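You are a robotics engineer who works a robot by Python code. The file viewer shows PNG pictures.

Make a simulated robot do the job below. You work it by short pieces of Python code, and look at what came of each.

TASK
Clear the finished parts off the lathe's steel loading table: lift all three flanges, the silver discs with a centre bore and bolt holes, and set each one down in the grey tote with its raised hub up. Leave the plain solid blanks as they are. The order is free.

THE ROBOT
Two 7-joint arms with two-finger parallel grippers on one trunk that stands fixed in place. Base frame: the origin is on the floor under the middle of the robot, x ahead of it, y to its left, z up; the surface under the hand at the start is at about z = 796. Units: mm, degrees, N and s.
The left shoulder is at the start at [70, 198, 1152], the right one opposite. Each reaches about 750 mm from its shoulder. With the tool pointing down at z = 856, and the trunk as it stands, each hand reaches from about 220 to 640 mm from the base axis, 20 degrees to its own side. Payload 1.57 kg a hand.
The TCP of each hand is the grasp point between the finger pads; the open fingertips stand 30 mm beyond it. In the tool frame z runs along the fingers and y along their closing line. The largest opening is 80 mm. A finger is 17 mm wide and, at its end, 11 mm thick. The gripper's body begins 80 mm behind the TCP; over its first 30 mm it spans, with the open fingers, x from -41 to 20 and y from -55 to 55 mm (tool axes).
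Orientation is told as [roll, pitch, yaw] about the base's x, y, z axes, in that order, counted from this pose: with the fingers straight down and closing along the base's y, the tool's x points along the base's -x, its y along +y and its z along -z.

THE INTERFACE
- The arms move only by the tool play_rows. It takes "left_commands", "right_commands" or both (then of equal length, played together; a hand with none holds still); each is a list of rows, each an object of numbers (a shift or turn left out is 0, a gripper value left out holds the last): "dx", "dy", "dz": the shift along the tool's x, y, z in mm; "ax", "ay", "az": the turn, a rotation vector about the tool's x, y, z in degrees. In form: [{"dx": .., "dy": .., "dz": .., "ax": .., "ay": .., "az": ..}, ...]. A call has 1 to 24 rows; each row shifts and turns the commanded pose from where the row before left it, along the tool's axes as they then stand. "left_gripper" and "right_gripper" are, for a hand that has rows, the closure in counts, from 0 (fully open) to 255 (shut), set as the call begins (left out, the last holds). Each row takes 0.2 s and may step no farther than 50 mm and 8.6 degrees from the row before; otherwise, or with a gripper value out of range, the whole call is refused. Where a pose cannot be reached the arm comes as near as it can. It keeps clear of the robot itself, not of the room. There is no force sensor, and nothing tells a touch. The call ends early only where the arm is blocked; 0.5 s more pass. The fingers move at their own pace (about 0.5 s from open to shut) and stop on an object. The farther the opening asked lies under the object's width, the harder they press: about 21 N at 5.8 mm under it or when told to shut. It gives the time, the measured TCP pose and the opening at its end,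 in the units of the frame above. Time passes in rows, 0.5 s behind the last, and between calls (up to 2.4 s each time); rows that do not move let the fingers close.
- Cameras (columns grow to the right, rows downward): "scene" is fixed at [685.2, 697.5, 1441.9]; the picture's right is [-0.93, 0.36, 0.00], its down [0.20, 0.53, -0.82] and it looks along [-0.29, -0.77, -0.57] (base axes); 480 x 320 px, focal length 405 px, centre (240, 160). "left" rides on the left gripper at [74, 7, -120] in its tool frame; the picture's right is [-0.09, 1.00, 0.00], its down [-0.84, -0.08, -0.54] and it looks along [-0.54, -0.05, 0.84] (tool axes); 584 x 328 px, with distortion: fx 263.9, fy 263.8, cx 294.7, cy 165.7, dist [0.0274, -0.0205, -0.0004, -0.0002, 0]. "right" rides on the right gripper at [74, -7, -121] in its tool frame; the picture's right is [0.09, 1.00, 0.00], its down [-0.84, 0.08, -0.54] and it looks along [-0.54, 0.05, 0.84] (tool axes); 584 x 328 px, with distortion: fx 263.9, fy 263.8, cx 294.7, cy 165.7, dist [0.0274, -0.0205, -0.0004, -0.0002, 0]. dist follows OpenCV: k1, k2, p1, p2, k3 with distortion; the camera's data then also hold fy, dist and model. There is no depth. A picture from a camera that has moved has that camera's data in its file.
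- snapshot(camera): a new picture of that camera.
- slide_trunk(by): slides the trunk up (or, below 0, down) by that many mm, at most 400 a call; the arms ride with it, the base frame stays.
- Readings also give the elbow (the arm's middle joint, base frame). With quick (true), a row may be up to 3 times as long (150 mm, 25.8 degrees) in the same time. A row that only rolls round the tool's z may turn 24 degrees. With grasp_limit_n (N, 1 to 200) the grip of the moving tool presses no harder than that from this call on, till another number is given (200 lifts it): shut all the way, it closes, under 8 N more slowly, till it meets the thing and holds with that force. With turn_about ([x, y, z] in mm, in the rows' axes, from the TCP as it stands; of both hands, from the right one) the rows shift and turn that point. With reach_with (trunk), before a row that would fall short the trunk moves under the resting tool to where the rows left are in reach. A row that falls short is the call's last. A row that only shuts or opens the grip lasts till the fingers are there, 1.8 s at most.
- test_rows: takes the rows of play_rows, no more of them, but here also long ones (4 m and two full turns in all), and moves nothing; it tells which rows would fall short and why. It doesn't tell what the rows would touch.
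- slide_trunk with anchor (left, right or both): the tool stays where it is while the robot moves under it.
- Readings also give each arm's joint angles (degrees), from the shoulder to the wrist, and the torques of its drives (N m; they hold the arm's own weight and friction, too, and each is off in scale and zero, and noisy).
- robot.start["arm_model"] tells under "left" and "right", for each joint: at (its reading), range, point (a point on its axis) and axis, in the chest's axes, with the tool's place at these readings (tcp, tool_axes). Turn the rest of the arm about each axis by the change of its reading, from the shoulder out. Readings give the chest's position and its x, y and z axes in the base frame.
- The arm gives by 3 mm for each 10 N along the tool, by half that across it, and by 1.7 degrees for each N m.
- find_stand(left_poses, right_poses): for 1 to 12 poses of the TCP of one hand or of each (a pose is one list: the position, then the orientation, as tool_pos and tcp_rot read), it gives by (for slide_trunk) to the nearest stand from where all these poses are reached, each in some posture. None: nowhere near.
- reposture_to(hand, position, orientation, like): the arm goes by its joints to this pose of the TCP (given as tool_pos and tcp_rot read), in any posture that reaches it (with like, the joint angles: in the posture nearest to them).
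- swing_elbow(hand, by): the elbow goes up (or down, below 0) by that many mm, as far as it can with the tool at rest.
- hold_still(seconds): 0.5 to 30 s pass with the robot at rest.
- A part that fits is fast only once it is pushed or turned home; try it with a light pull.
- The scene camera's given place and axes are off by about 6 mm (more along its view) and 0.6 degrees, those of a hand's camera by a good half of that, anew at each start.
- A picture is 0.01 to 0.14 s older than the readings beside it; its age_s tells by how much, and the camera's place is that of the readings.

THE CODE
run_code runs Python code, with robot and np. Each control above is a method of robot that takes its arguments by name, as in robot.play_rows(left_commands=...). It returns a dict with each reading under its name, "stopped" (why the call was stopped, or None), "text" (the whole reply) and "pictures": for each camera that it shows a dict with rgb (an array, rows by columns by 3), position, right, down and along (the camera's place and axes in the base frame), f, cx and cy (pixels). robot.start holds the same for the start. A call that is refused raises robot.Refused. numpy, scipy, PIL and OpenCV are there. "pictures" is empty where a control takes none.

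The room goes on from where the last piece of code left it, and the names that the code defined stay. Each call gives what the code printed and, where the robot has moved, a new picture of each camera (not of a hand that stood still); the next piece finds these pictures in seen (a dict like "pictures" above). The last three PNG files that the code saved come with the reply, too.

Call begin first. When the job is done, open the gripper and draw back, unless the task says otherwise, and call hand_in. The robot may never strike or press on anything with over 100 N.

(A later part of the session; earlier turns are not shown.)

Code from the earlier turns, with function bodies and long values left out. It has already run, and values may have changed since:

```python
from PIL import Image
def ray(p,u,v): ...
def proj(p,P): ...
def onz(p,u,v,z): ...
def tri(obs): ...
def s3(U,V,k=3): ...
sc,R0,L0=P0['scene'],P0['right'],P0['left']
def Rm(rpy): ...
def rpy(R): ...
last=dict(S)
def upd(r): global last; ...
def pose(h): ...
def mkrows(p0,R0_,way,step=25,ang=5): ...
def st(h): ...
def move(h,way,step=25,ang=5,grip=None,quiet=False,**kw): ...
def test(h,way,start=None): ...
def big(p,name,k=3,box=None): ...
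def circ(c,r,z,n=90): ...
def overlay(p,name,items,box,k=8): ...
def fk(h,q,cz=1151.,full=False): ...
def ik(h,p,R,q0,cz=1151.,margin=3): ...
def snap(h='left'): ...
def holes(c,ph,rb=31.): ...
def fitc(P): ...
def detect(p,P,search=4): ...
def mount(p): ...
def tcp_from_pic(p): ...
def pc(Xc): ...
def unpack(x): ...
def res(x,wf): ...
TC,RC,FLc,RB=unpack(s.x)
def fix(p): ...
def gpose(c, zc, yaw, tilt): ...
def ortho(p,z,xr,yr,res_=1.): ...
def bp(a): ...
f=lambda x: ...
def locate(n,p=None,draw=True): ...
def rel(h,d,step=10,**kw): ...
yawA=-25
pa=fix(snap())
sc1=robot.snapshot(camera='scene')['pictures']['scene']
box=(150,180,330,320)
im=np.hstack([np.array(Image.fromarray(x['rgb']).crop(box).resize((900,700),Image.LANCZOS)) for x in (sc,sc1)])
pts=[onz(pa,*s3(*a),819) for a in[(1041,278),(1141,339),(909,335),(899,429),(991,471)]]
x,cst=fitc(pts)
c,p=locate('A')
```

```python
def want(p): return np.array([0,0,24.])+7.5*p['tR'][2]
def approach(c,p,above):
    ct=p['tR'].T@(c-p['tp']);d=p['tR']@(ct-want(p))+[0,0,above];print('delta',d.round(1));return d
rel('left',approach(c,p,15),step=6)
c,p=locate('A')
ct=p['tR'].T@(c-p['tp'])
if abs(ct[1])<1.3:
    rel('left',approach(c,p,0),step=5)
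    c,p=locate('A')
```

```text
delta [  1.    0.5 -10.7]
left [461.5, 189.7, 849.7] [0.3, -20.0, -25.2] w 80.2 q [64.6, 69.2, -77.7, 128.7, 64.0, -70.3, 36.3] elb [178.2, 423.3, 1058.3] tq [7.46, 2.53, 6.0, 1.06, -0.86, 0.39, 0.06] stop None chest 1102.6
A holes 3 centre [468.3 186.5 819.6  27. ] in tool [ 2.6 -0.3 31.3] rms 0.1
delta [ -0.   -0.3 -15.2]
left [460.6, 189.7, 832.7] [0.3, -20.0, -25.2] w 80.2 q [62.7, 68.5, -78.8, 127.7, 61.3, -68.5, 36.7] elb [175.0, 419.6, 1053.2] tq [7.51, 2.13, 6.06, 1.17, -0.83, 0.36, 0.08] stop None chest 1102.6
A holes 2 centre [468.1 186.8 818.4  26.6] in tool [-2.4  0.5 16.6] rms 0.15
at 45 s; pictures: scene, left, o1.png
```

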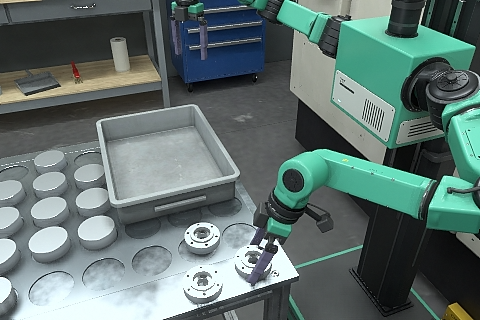

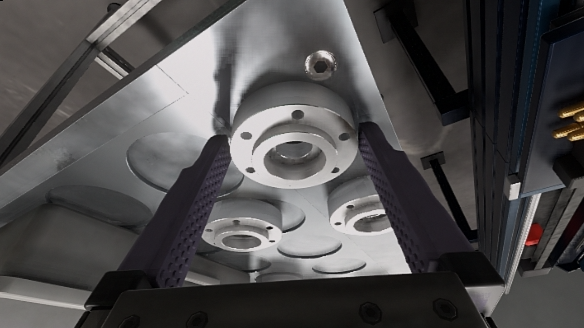

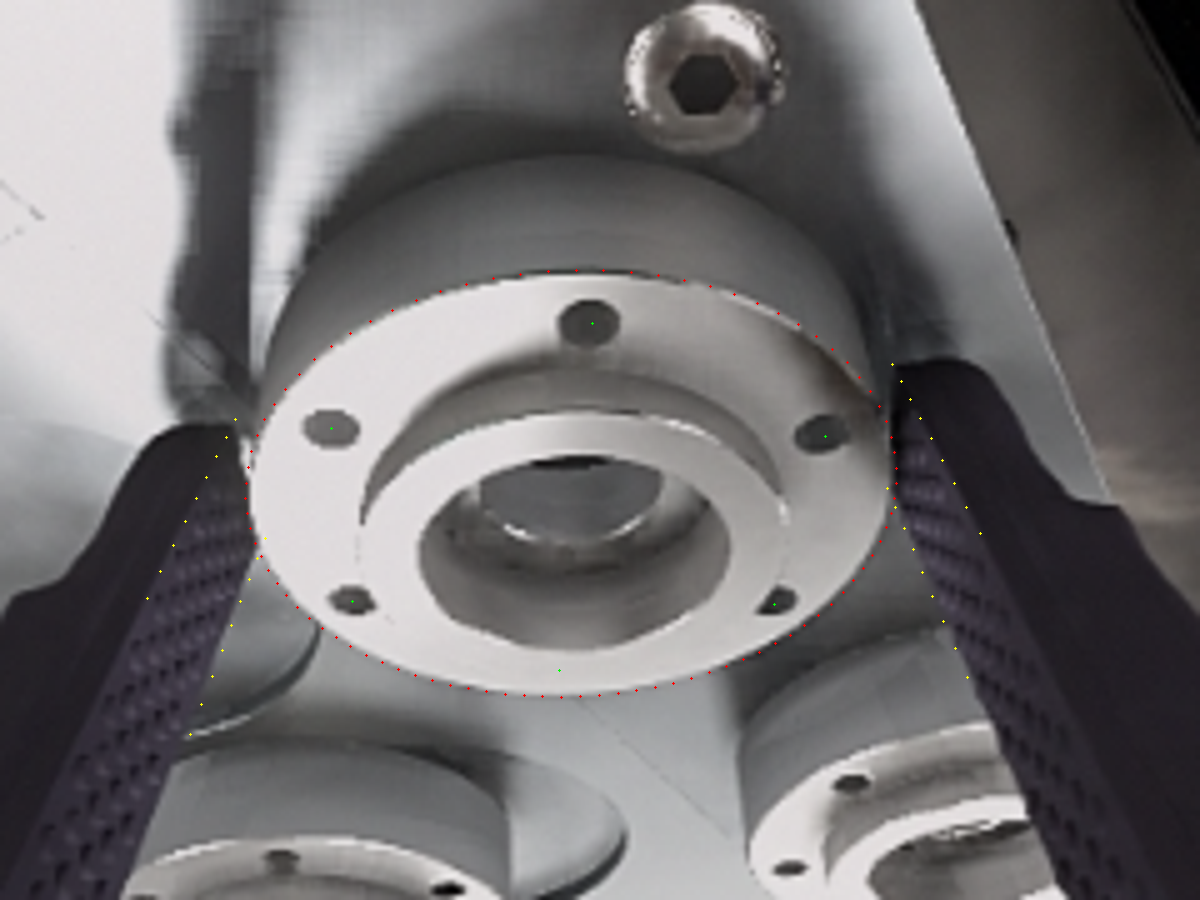

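```python
def grip(h,g,n=5,**kw):
    r=upd(robot.play_rows(**{h+'_commands':[{}]*n if False else [dict(dx=0)]*n,h+'_gripper':g},**kw));st(h);return r
grip('left',255)
G0=fix(snap());zgrasp=last['left_tool_pos'][2]
rel('left',[0,0,20],step=5)
G1=fix(snap())
def side(ps,name,box=(190,60,400,210),k=4):
    Image.fromarray(np.hstack([np.array(Image.fromarray(x['rgb']).crop(box).resize(((box[2]-box[0])*k,(box[3]-box[1])*k),Image.BICUBIC)) for x in ps])).save(name)
side([G0,G1],'o1.png')
```

```text
left [460.3, 189.6, 832.9] [-0.1, -19.7, -25.0] w 74.6 q [62.8, 68.6, -78.6, 127.5, 62.0, -68.3, 36.4] elb [173.1, 423.4, 1054.6] tq [7.42, 2.71, 5.64, 0.71, -0.82, 0.07, 0.0] stop None chest 1102.6
left [462.2, 189.4, 853.0] [0.1, -19.8, -25.1] w 74.6 q [64.7, 68.9, -76.7, 128.7, 64.8, -71.2, 36.1] elb [178.2, 423.1, 1061.0] tq [8.72, 2.44, 6.91, 1.27, -0.9, 0.38, 0.05] stop None chest 1102.6
at 48 s; pictures: scene, left, o1.png
```

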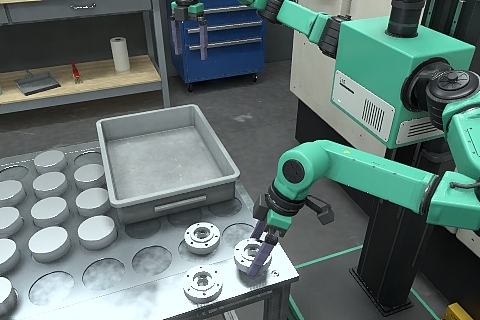

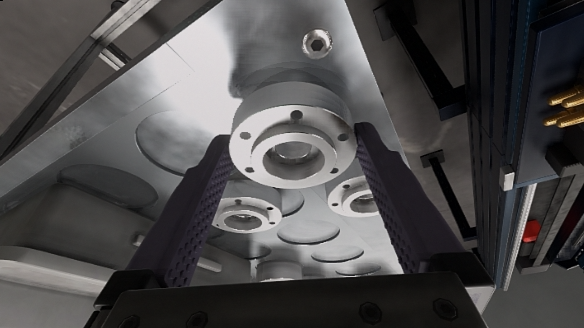

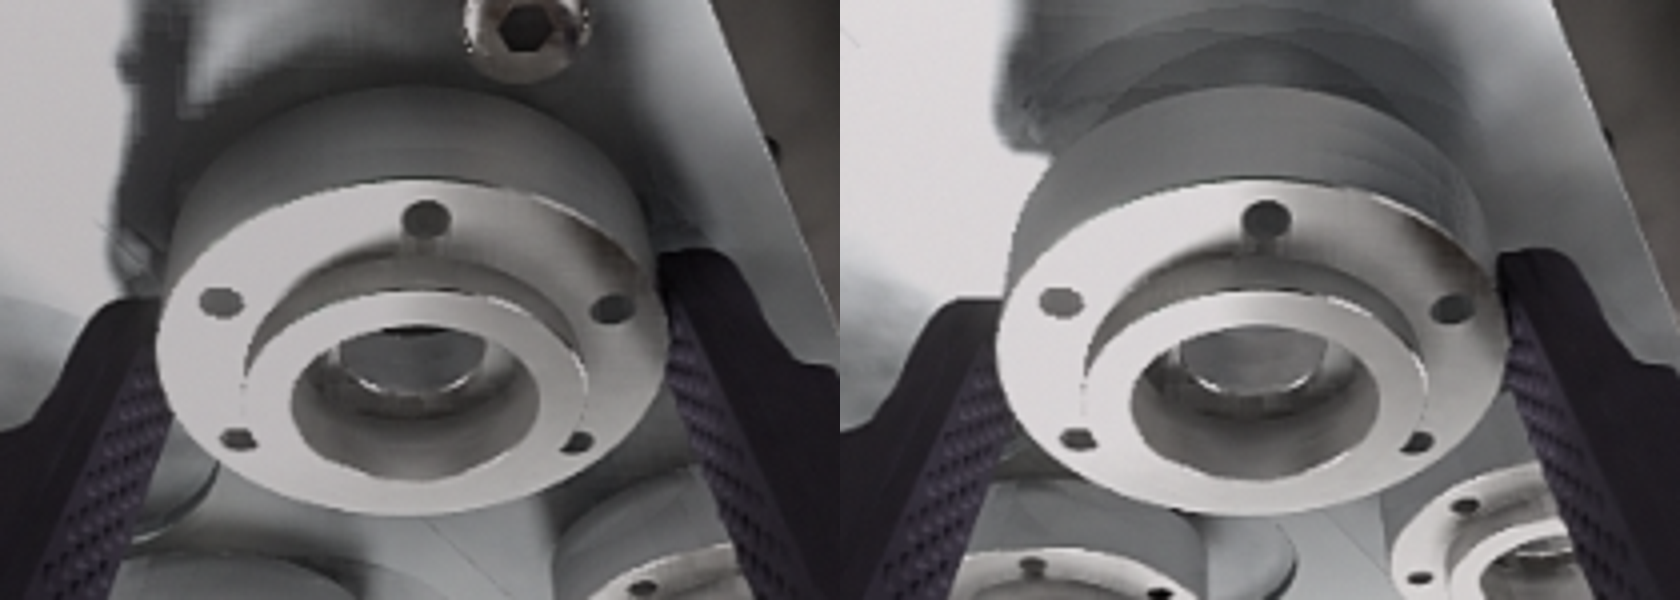

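```python
P1=(505,-205)
w=[gpose(FLc['A'],925,yawA,20),gpose((490,0),925,-32,20),gpose(P1,925,-40,20),gpose(P1,835,-40,20)]
print(test('left',w))
move('left',w[:1],step=15)
move('left',w[1:3],step=20)
G2=fix(snap());side([G1,G2],'o1.png')
```

```text
every row is in reach
left [459.7, 191.6, 949.0] [0.1, -19.6, -25.0] w 74.6 q [74.6, 69.1, -66.4, 130.3, 80.3, -84.2, 34.7] elb [180.0, 423.5, 1086.1] tq [8.44, 1.06, 6.68, -0.41, -0.94, 0.41, 0.03] stop None chest 1102.6
left [500.1, -200.4, 949.9] [-0.1, -20.7, -39.7] w 74.6 q [86.7, -14.4, -80.1, 65.7, 69.4, -82.2, 39.4] elb [306.3, 109.7, 1098.3] tq [11.38, -0.09, 5.82, 0.83, -0.96, 0.52, 0.05] stop None chest 1104.8
at 54 s; pictures: scene, left, o1.png
```

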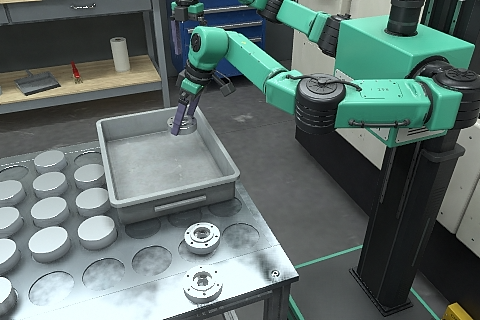

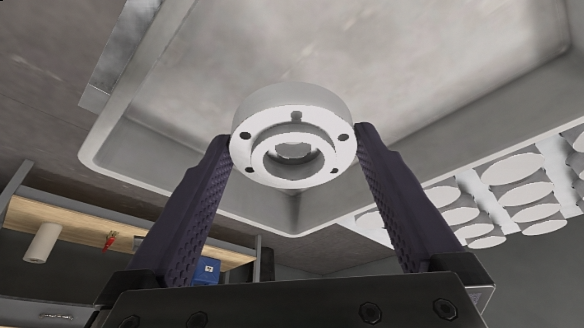

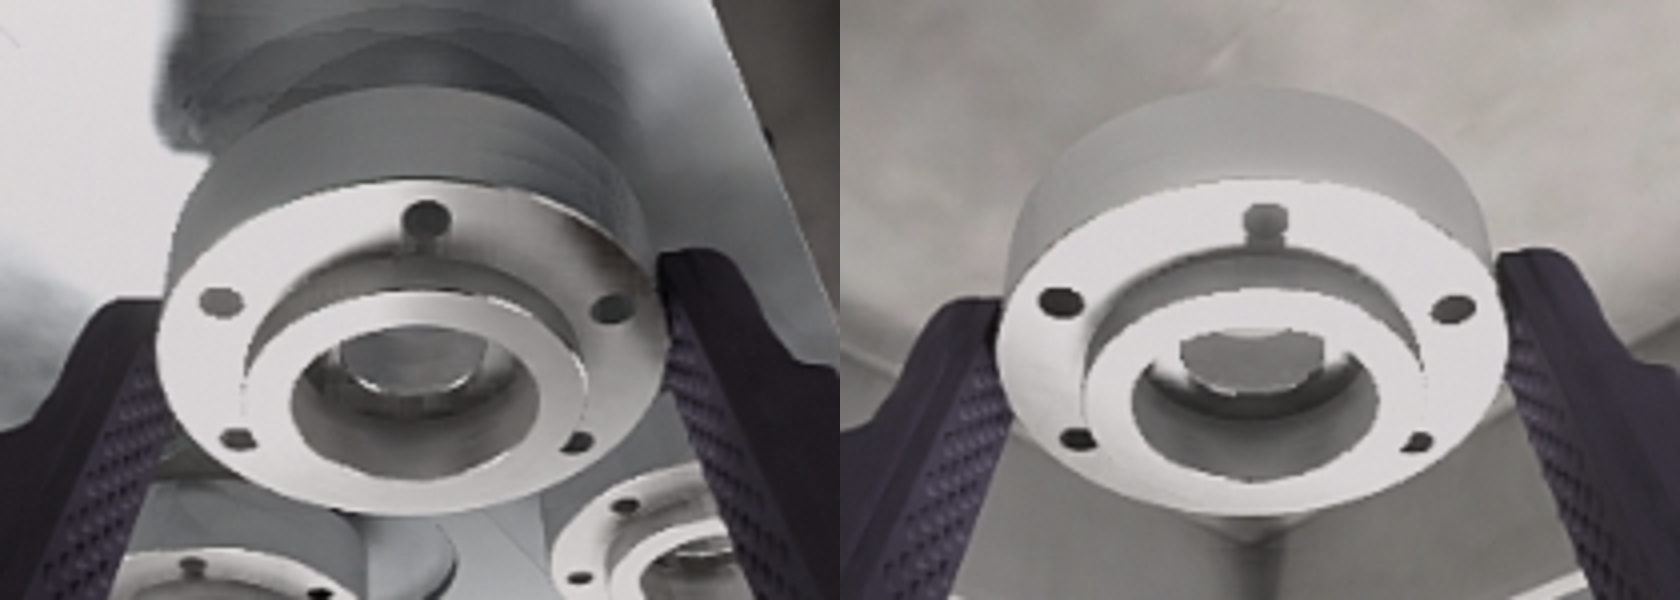

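```python
move('left',[gpose(P1,826,-40,20)],step=12)
G3=fix(snap());big(G3,'o1.png')
big(robot.snapshot(camera='scene')['pictures']['scene'],'o2.png',k=5,box=(90,50,290,230))
```

```text
left [499.6, -197.6, 848.5] [0.0, -20.1, -40.0] w 74.6 q [75.8, -14.2, -88.8, 63.2, 62.8, -72.1, 39.7] elb [298.8, 111.4, 1052.3] tq [11.91, -2.02, 5.86, 1.06, -0.89, 0.35, 0.02] stop None chest 1108.9
at 57 s; pictures: scene, left, o1.png, o2.png
```

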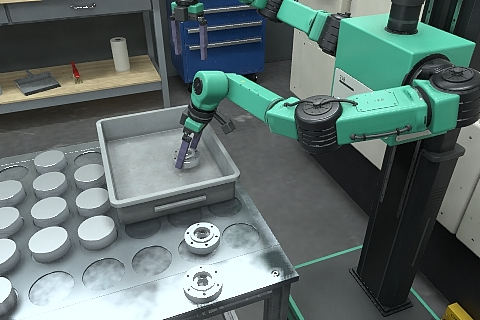

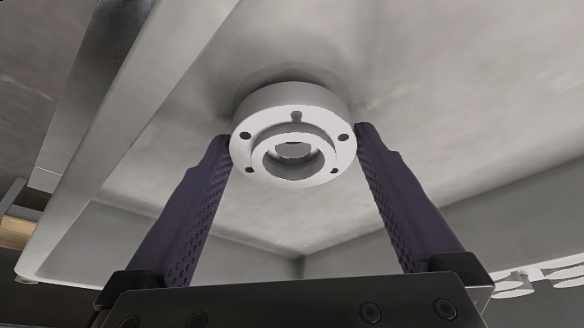

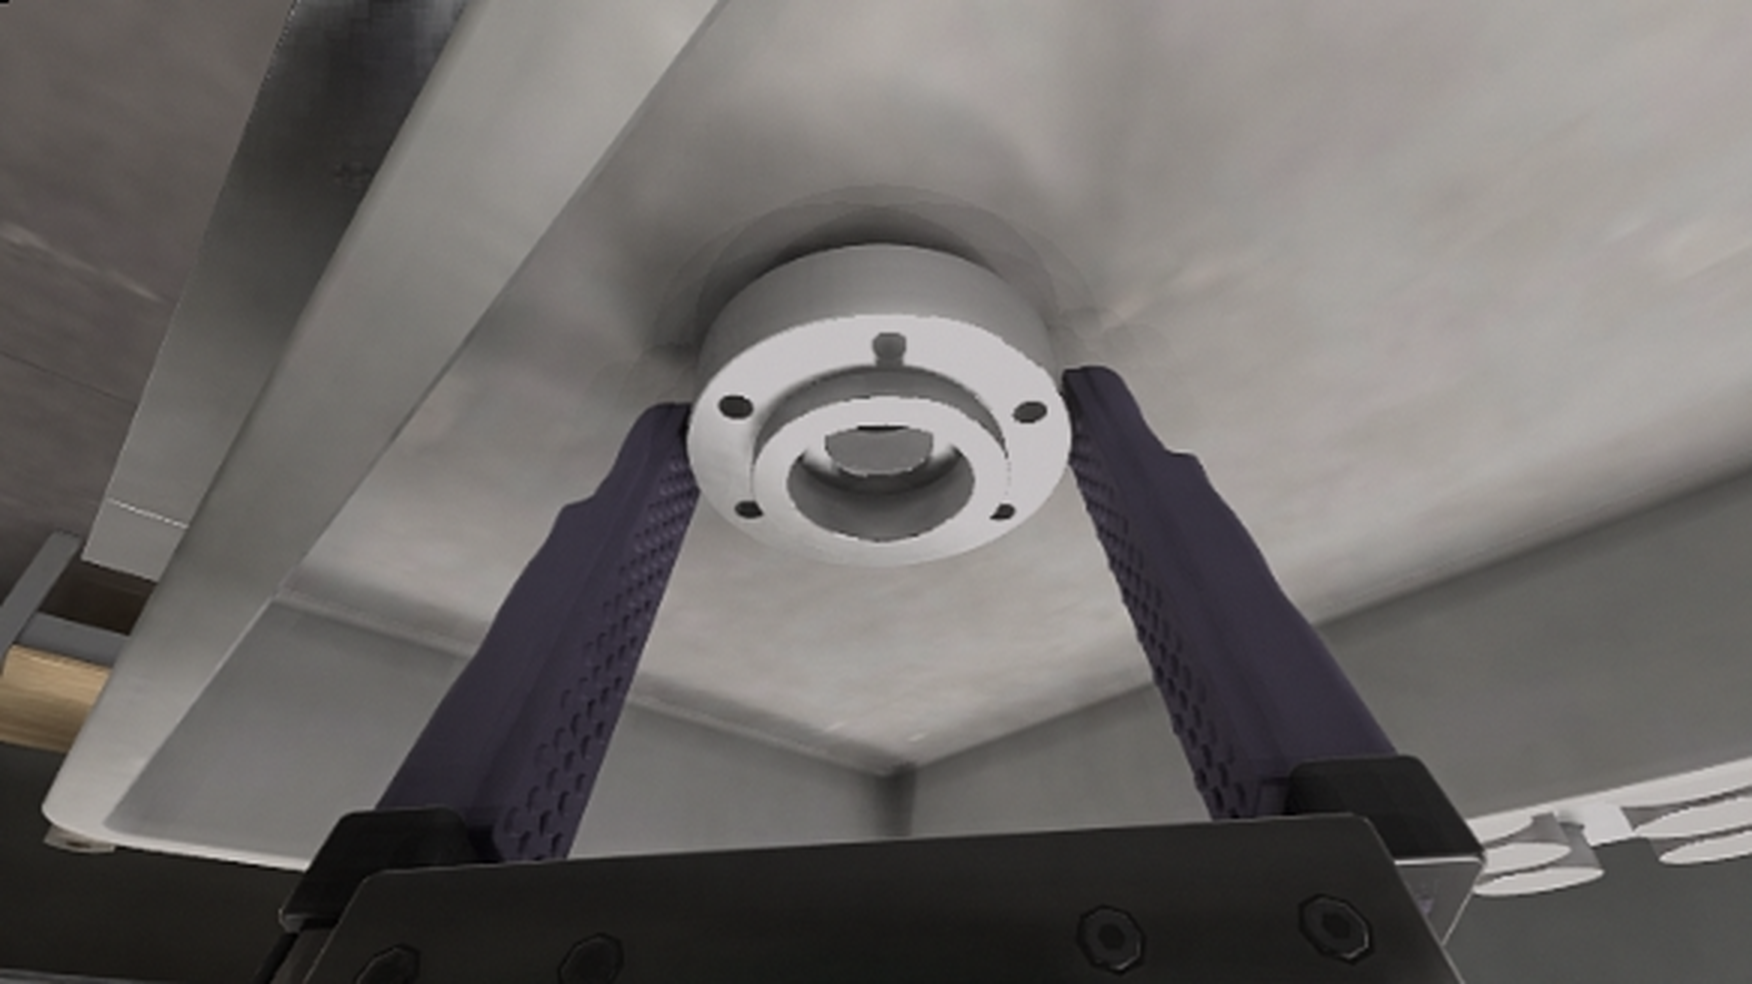

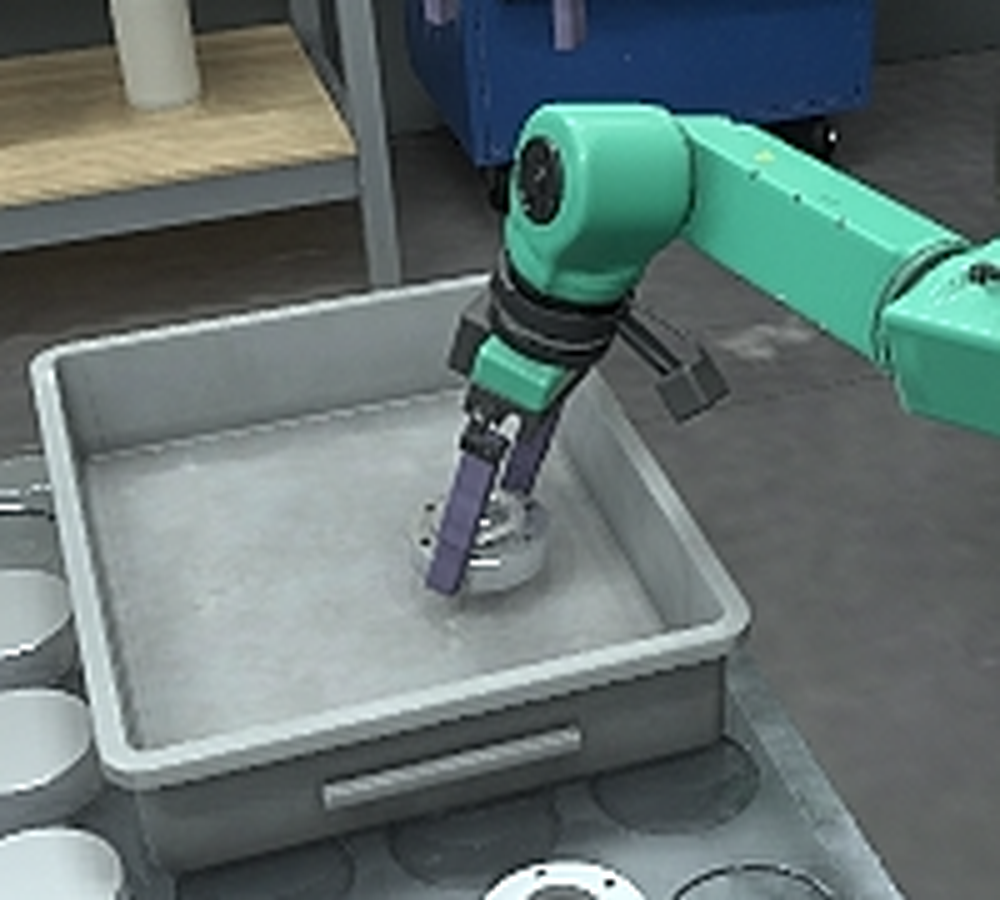

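```python
seq=[]
for dz in(-8,-2,-2,-2):
    rel('left',[0,0,dz],step=3);seq.append(fix(snap()))
side(seq,'o1.png',box=(220,50,370,200),k=3)
```

```text
left [499.3, -199.0, 839.4] [-0.1, -19.9, -40.1] w 74.6 q [75.0, -14.6, -89.3, 62.1, 62.5, -71.3, 39.3] elb [296.2, 108.3, 1047.8] tq [11.48, -2.24, 5.52, 1.41, -1.02, 0.44, 0.09] stop None chest 1108.8
left [497.6, -198.0, 838.9] [-0.1, -19.9, -40.1] w 74.6 q [74.8, -14.5, -89.5, 62.2, 62.4, -71.2, 39.4] elb [298.7, 108.4, 1048.7] tq [11.37, -2.25, 5.51, 1.07, -0.97, 0.46, 0.04] stop None chest 1108.8
left [497.7, -198.9, 837.8] [-0.1, -19.9, -40.0] w 74.6 q [74.6, -14.5, -89.5, 62.2, 62.2, -71.0, 39.4] elb [298.5, 107.7, 1045.4] tq [9.6, -1.18, 4.59, 1.19, -0.51, -0.02, -0.08] stop None chest 1108.9
left [497.8, -198.8, 837.7] [-0.2, -19.9, -40.0] w 74.6 q [74.5, -14.8, -89.4, 61.5, 62.4, -70.8, 39.0] elb [294.2, 108.0, 1048.1] tq [8.1, -1.72, 3.07, 0.37, -0.24, -0.25, -0.08] stop None chest 1109.5
at 59 s; pictures: scene, left, o1.png
```

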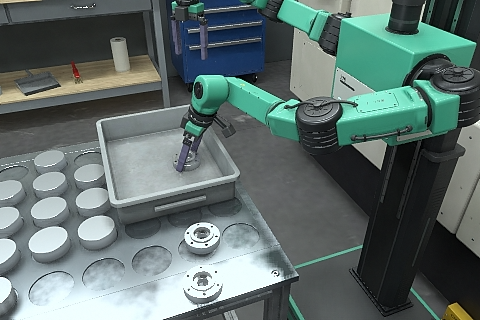

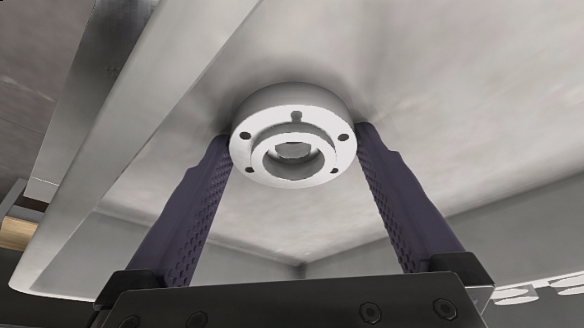

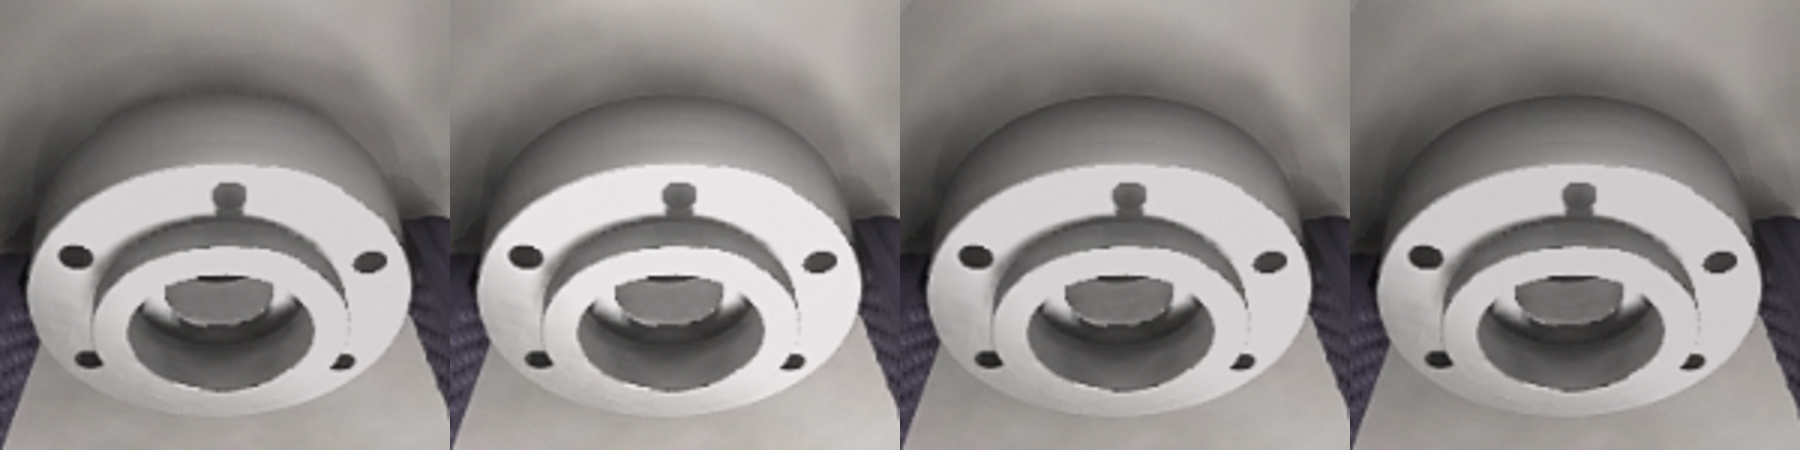

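```python
rel('left',[0,0,1.5],step=3)
grip('left',0)
a=fix(snap())
rel('left',[0,0,25],step=5)
b=fix(snap())
move('left',[gpose(P1,920,-40,20)],step=20)
side([a,b],'o1.png')
```

```text
left [497.8, -198.9, 837.7] [-0.2, -19.9, -40.0] w 74.6 q [74.5, -14.6, -89.4, 61.8, 62.4, -70.9, 39.2] elb [294.2, 108.0, 1048.1] tq [10.5, -1.06, 4.47, 0.92, -0.74, 0.0, 0.02] stop None chest 1109.3
left [498.1, -198.8, 836.2] [0.1, -19.7, -40.2] w 80.0 q [74.5, -15.1, -89.7, 61.2, 62.3, -71.0, 39.0] elb [296.5, 105.2, 1045.2] tq [10.91, -1.95, 5.0, 1.19, -0.77, 0.3, 0.04] stop None chest 1109.7
left [498.5, -199.1, 861.4] [0.1, -19.7, -40.2] w 80.0 q [76.7, -14.4, -87.2, 63.5, 63.2, -74.1, 39.3] elb [300.7, 111.2, 1054.9] tq [11.21, -2.14, 5.2, 0.86, -0.74, 0.29, 0.02] stop None chest 1109.7
left [498.0, -197.3, 942.6] [-0.2, -20.3, -40.0] w 80.0 q [85.1, -14.3, -78.5, 66.1, 67.7, -83.5, 38.7] elb [308.7, 110.2, 1087.9] tq [11.32, -0.66, 5.5, 0.84, -0.69, 0.33, 0.01] stop None chest 1098.9
at 64 s; pictures: scene, left, o1.png
```

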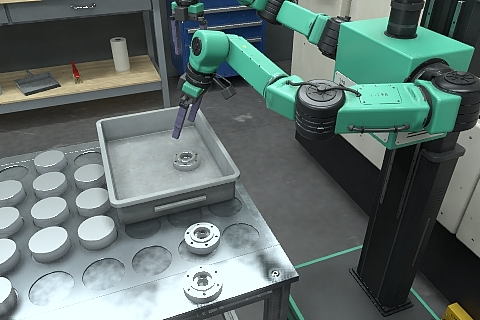

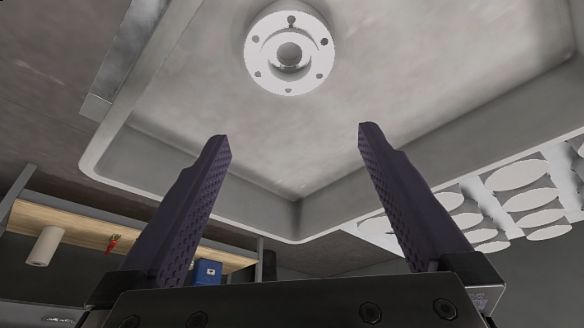

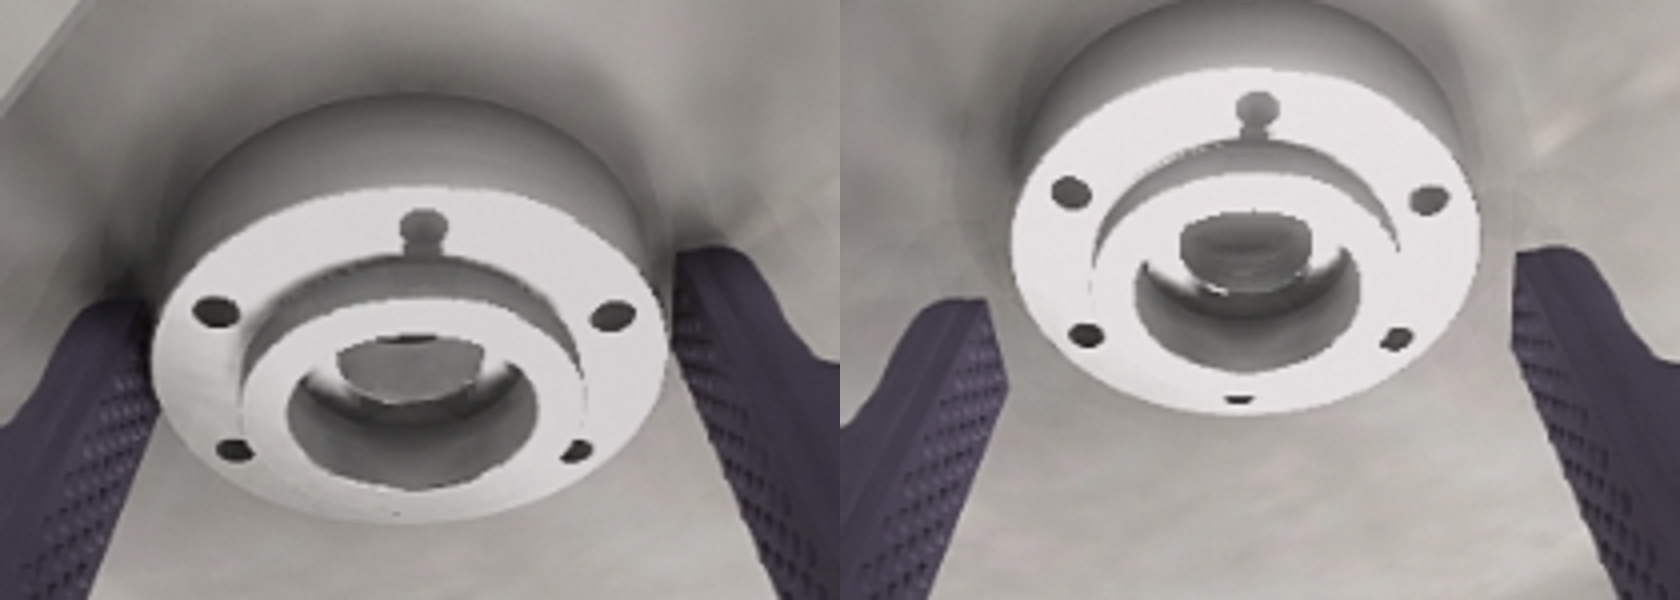

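```python
yawB=-15
w=[gpose((520,0),920,-25,20),gpose(FLc['B'],915,yawB,20),gpose(FLc['B'],848,yawB,20)]
print(test('left',w))
move('left',w[:2],step=25);move('left',w[2:],step=15)
try: c,p=locate('B')
except Exception as e: print('fail',e);big(fix(snap()),'o1.png')
```

```text
every row is in reach
left [534.9, 87.5, 939.0] [0.5, -19.9, -15.1] w 80.0 q [76.9, 37.2, -71.8, 107.1, 66.8, -90.4, 50.5] elb [283.0, 329.9, 1059.5] tq [11.53, 0.1, 6.38, 0.6, -0.83, 0.18, 0.07] stop None chest 1101.8
left [541.0, 87.5, 869.0] [-0.1, -19.7, -15.0] w 80.0 q [69.7, 37.4, -75.8, 104.9, 59.6, -82.6, 50.1] elb [274.3, 332.3, 1035.5] tq [10.71, 0.13, 6.36, 1.22, -0.88, 0.34, 0.07] stop None chest 1101.8
B holes 3 centre [545.4  85.2 818.2 -29.7] in tool [11.8 -1.5 50.4] rms 0.22
at 69 s; pictures: scene, left, o1.png
```

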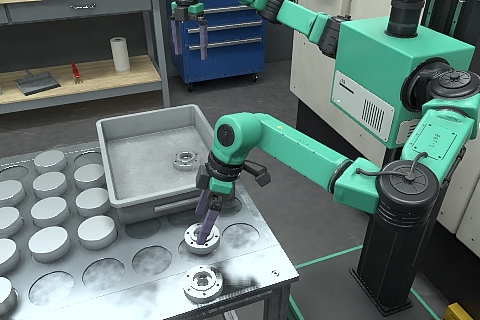

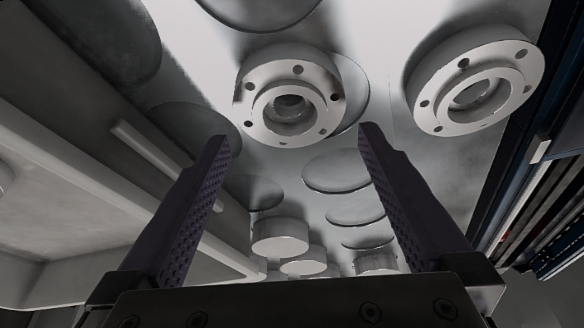

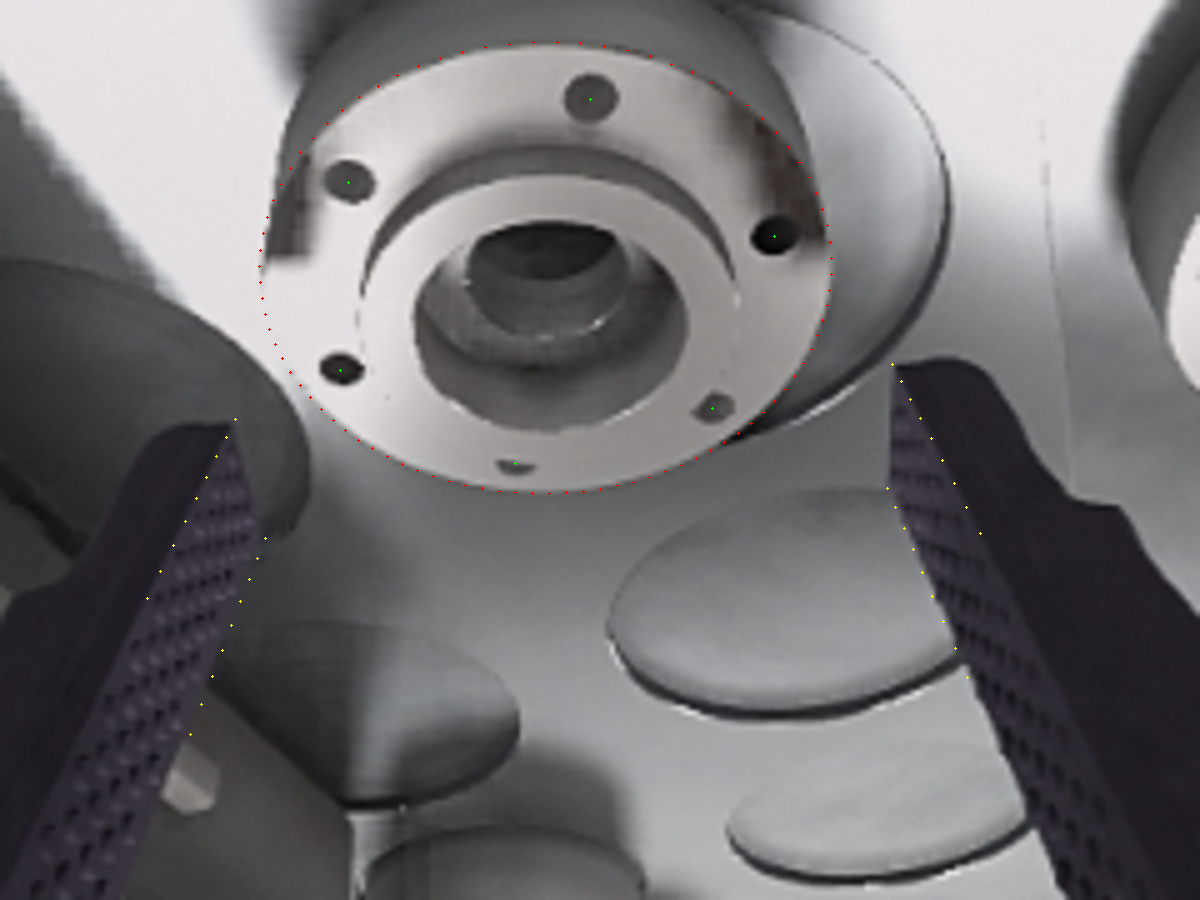

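```python
def descend(n,c,p):
    rel('left',approach(c,p,19),step=6)
    c,p=locate(n)
    ct=p['tR'].T@(c-p['tp'])
    if abs(ct[1])>0.8:
        rel('left',approach(c,p,18),step=6);c,p=locate(n);ct=p['tR'].T@(c-p['tp'])
    if abs(ct[1])<1.3:
        rel('left',approach(c,p,0),step=5)
        c,p=locate(n)
    return c,p
c,p=descend('B',c,p)
```

```text
delta [ -2.5  -0.9 -17.3]
left [537.2, 87.0, 853.4] [0.0, -19.8, -15.0] w 80.0 q [67.7, 37.5, -76.9, 104.8, 57.6, -80.8, 50.6] elb [273.7, 331.1, 1028.6] tq [10.75, 0.23, 6.44, 1.36, -0.81, 0.27, 0.05] stop None chest 1101.8
B holes 4 centre [545.2  85.2 818.9 -29.6] in tool [ 3.7  0.2 35.1] rms 0.29
delta [  0.3   0.2 -19.2]
left [538.0, 86.0, 833.4] [0.1, -19.7, -15.1] w 80.0 q [65.8, 37.2, -78.0, 103.8, 55.5, -78.6, 50.6] elb [267.6, 327.3, 1020.3] tq [10.5, 0.12, 6.2, 1.4, -0.89, 0.33, 0.04] stop None chest 1101.8
B holes 4 centre [545.9  84.8 818.8 -29.6] in tool [-2.7  0.7 16.7] rms 0.38
at 71 s; pictures: scene, left, o1.png
```

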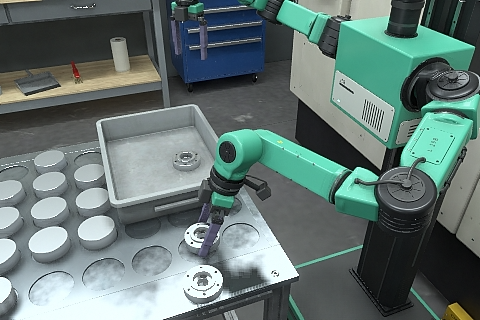

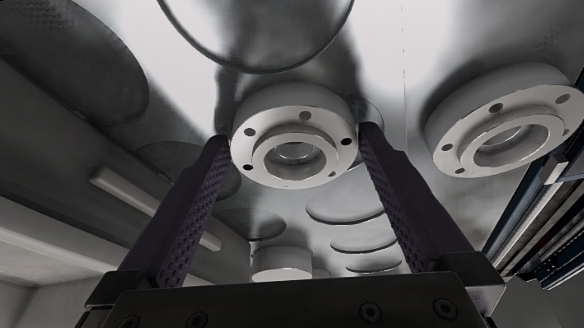

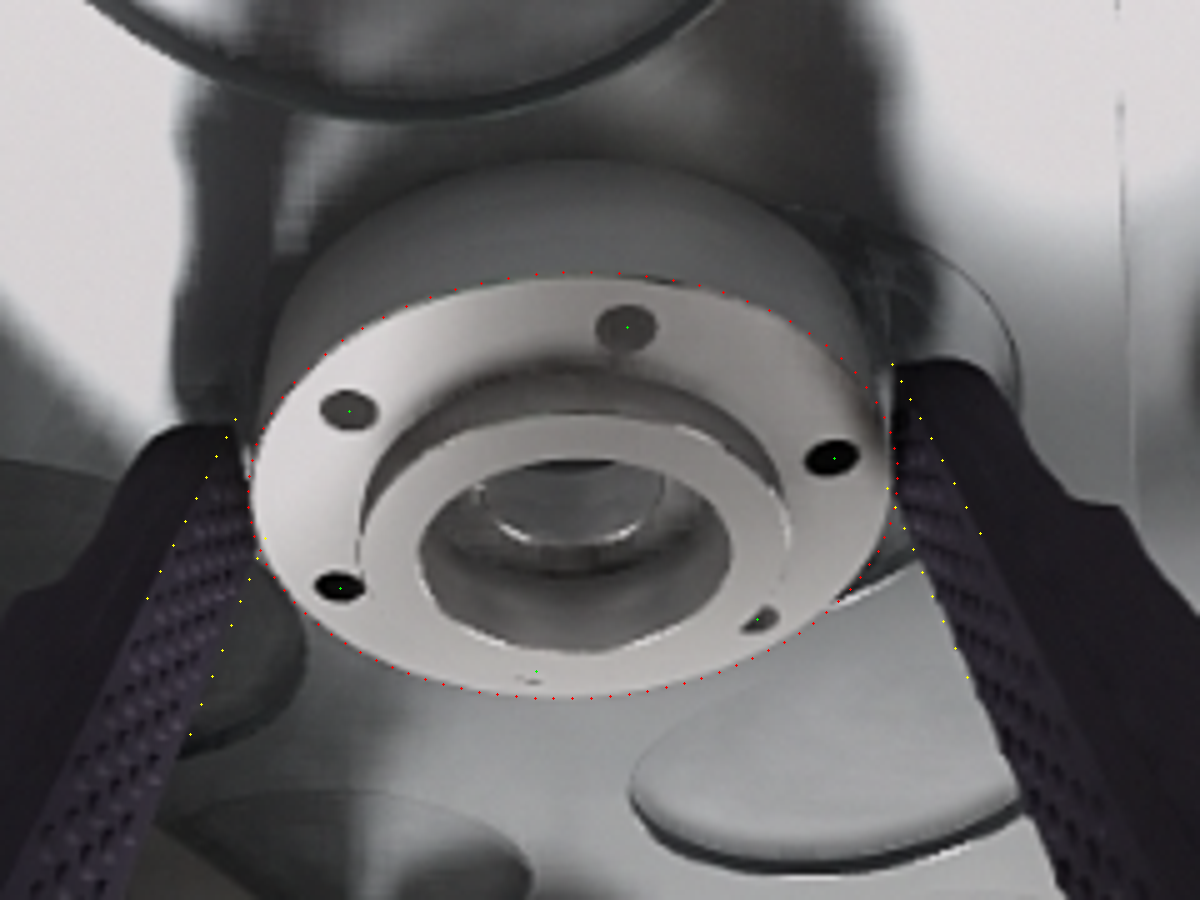

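```python
grip('left',255)
G0=fix(snap())
rel('left',[0,0,20],step=5)
G1=fix(snap());side([G0,G1],'o1.png')
P2=(598,-112)
w=[gpose(FLc['B'],925,yawB,20),gpose(P2,925,-33,20),gpose(P2,815,-33,20)]
print(test('left',w))
```

```text
left [537.9, 85.9, 833.5] [0.1, -20.0, -15.0] w 75.1 q [65.6, 37.2, -78.1, 103.9, 55.0, -78.5, 50.8] elb [267.6, 327.3, 1020.3] tq [9.81, 0.25, 5.55, 1.77, -0.41, 0.27, 0.02] stop None chest 1101.8
left [536.6, 88.1, 852.3] [0.1, -20.0, -15.0] w 75.1 q [67.3, 37.5, -76.4, 105.2, 57.1, -81.1, 50.6] elb [270.9, 330.3, 1026.0] tq [11.61, 0.32, 7.03, 1.73, -1.05, 0.42, 0.07] stop None chest 1101.8
every row is in reach
at 74 s; pictures: scene, left, o1.png
```

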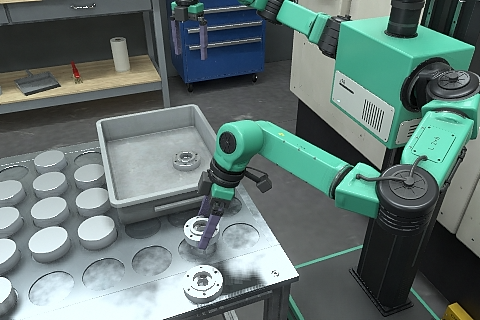

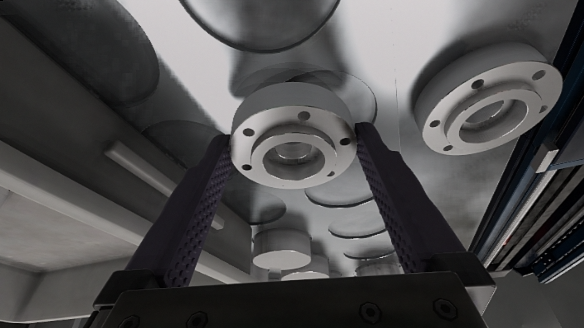

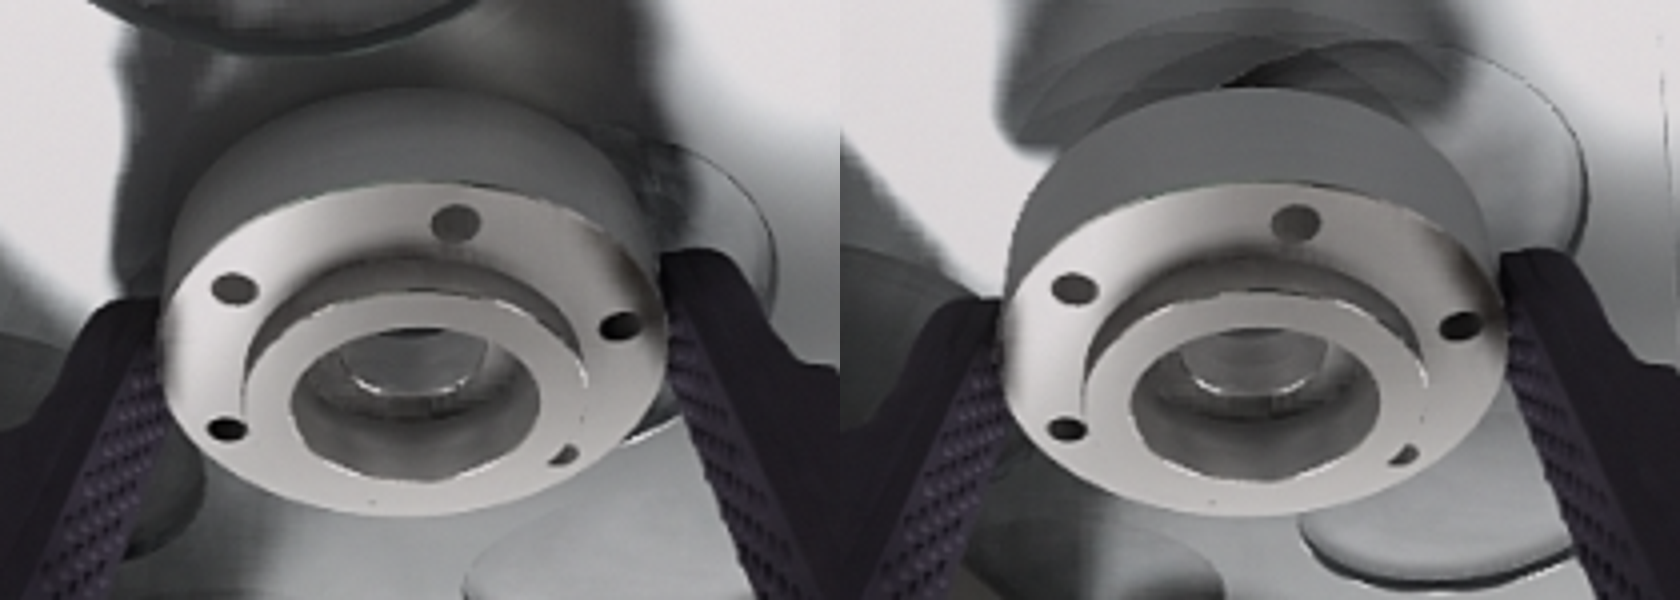

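```python
move('left',w[:1],step=15)
move('left',w[1:2],step=20)
G2=fix(snap());side([G1,G2],'o1.png')
```

```text
left [538.1, 88.5, 950.8] [-0.4, -19.8, -14.9] w 75.1 q [77.5, 36.7, -69.6, 106.1, 68.4, -91.9, 49.6] elb [285.1, 327.1, 1064.0] tq [11.98, 0.06, 7.01, 0.73, -1.06, 0.47, 0.06] stop None chest 1100.7
left [591.3, -109.1, 945.2] [0.3, -20.1, -33.1] w 75.1 q [86.3, -9.6, -75.7, 51.1, 68.5, -81.1, 26.3] elb [310.9, 127.8, 1093.2] tq [13.76, -0.66, 4.64, 1.13, -0.85, 0.48, 0.02] stop None chest 1105.2
at 79 s; pictures: scene, left, o1.png
```

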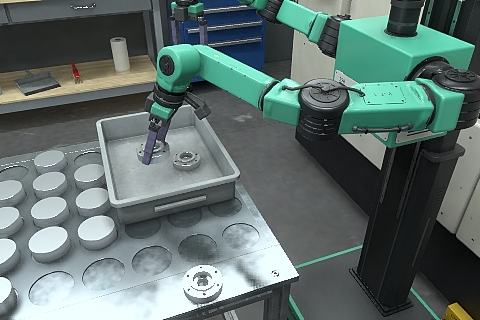

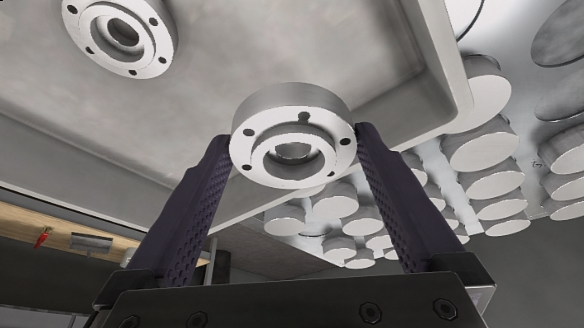

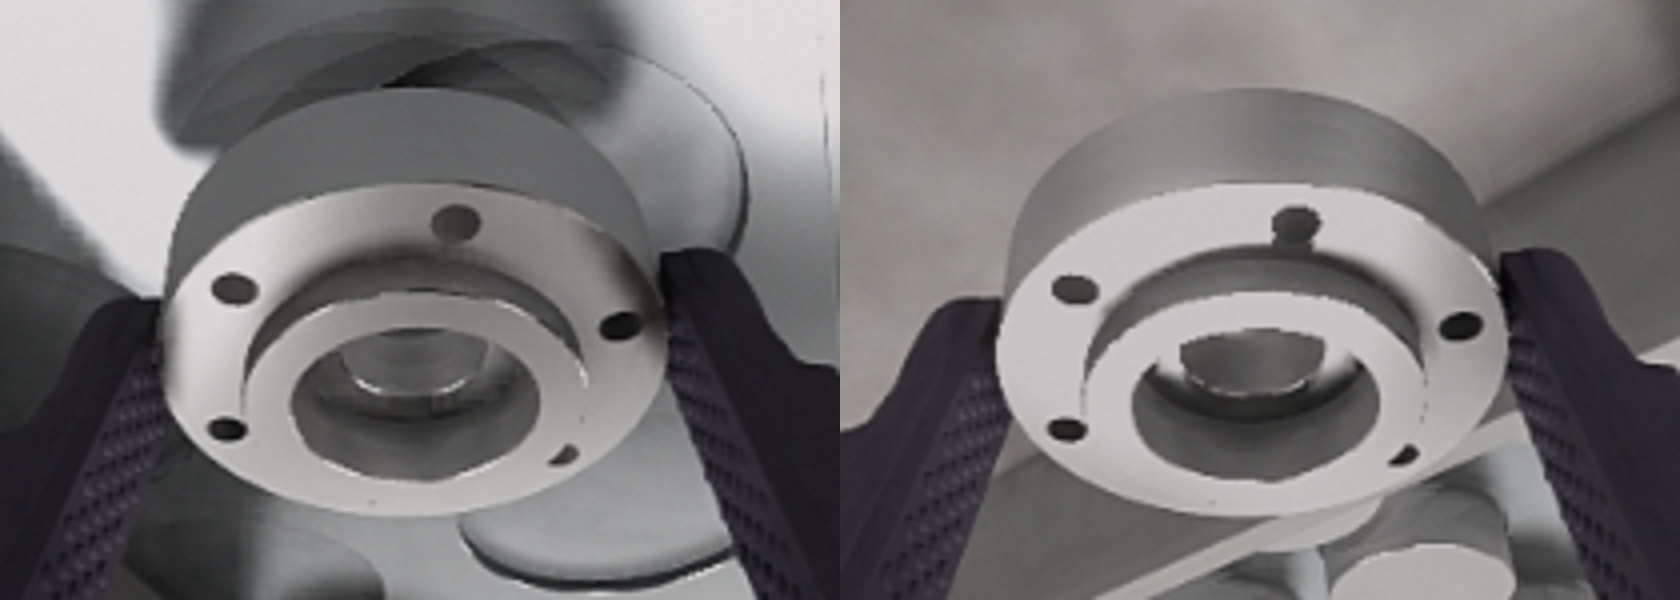

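```python
def setdown(P,yaw):
    move('left',[gpose(P,826,yaw,20)],step=12)
    z=(last['left_tool_pos'][2]+fix(snap())['tp'][2])/2
    rel('left',[0,0,841.5-z],step=3)
    t0_=np.array(last['left_joint torques'])
    for i in range(5):
        rel('left',[0,0,-1.5],step=3)
        t=np.array(last['left_joint torques'])
        if t0_[0]-t[0]>1.4 and t0_[5]-t[5]>0.2: print('touch');return True
    return False
ok=setdown(P2,-33)
```

```text
left [591.4, -106.0, 847.5] [0.3, -20.1, -33.1] w 75.1 q [76.8, -8.5, -82.6, 50.8, 64.6, -70.8, 27.3] elb [308.3, 136.4, 1050.0] tq [13.91, -1.6, 4.68, 1.41, -0.9, 0.45, 0.04] stop None chest 1102.8
left [591.2, -105.6, 841.9] [0.3, -20.1, -33.1] w 75.1 q [76.2, -8.8, -82.8, 50.1, 64.4, -70.1, 27.1] elb [307.6, 137.6, 1046.8] tq [13.34, -0.92, 4.43, 1.23, -0.95, 0.56, 0.01] stop None chest 1102.8
left [590.9, -106.7, 841.7] [0.3, -20.1, -33.1] w 75.1 q [76.2, -9.0, -82.9, 49.8, 64.4, -70.0, 27.0] elb [306.5, 131.7, 1048.9] tq [13.21, -1.66, 4.31, 1.41, -0.98, 0.51, 0.11] stop None chest 1102.8
left [591.7, -106.4, 840.0] [0.3, -20.1, -33.1] w 75.1 q [76.0, -9.0, -83.0, 49.6, 64.3, -69.8, 26.9] elb [305.3, 133.9, 1049.1] tq [13.42, -1.68, 4.46, 1.52, -0.96, 0.51, 0.08] stop None chest 1102.8
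left [591.2, -105.2, 837.4] [0.3, -20.1, -33.1] w 75.1 q [75.8, -8.6, -83.0, 50.4, 64.1, -69.8, 27.3] elb [305.2, 133.0, 1050.5] tq [13.34, -1.16, 4.67, 1.55, -0.89, 0.53, 0.03] stop None chest 1102.8
left [590.0, -106.9, 836.7] [0.3, -20.1, -33.1] w 75.1 q [75.7, -8.8, -83.0, 50.1, 64.1, -69.6, 27.1] elb [307.5, 131.6, 1048.3] tq [12.49, -1.21, 4.5, 1.35, -0.73, 0.45, 0.02] stop None chest 1102.8
left [590.4, -106.9, 836.7] [0.2, -20.1, -33.1] w 75.1 q [75.7, -9.2, -83.0, 49.1, 64.3, -69.4, 26.6] elb [307.0, 131.8, 1045.1] tq [11.99, -1.42, 3.71, 0.77, -0.66, 0.34, -0.05] stop None chest 1104.2
at 85 s; pictures: scene, left
```

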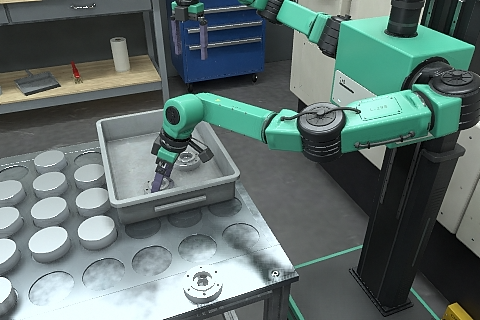

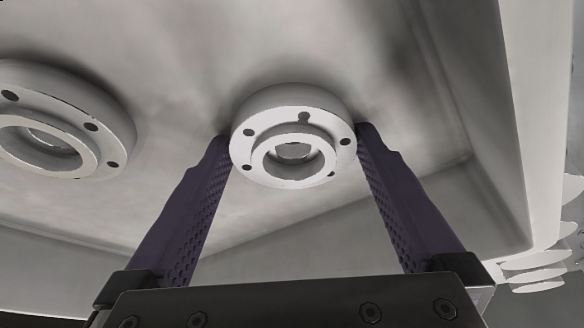

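```python
grip('left',0)
a=fix(snap())
rel('left',[0,0,25],step=5)
b=fix(snap())
move('left',[gpose(P2,920,-33,20)],step=20)
side([a,b],'o1.png')
```

```text
left [591.0, -106.0, 835.7] [0.2, -20.0, -33.1] w 80.0 q [75.5, -9.3, -83.1, 49.1, 64.1, -69.3, 26.8] elb [307.3, 132.7, 1041.8] tq [12.87, -1.13, 4.07, 1.37, -0.76, 0.34, 0.05] stop None chest 1101.0
left [591.8, -106.6, 861.0] [0.2, -20.0, -33.1] w 80.0 q [77.7, -8.5, -81.2, 51.3, 64.7, -72.4, 27.2] elb [309.4, 131.2, 1055.3] tq [12.48, -1.46, 4.2, 1.01, -0.74, 0.34, 0.0] stop None chest 1101.0
left [590.0, -108.0, 940.4] [-0.2, -20.1, -32.9] w 80.0 q [85.4, -9.1, -75.0, 51.9, 67.9, -81.2, 26.3] elb [314.9, 131.8, 1093.3] tq [12.67, 0.16, 4.46, 1.44, -0.79, 0.23, 0.09] stop None chest 1101.0
at 89 s; pictures: scene, left, o1.png
```

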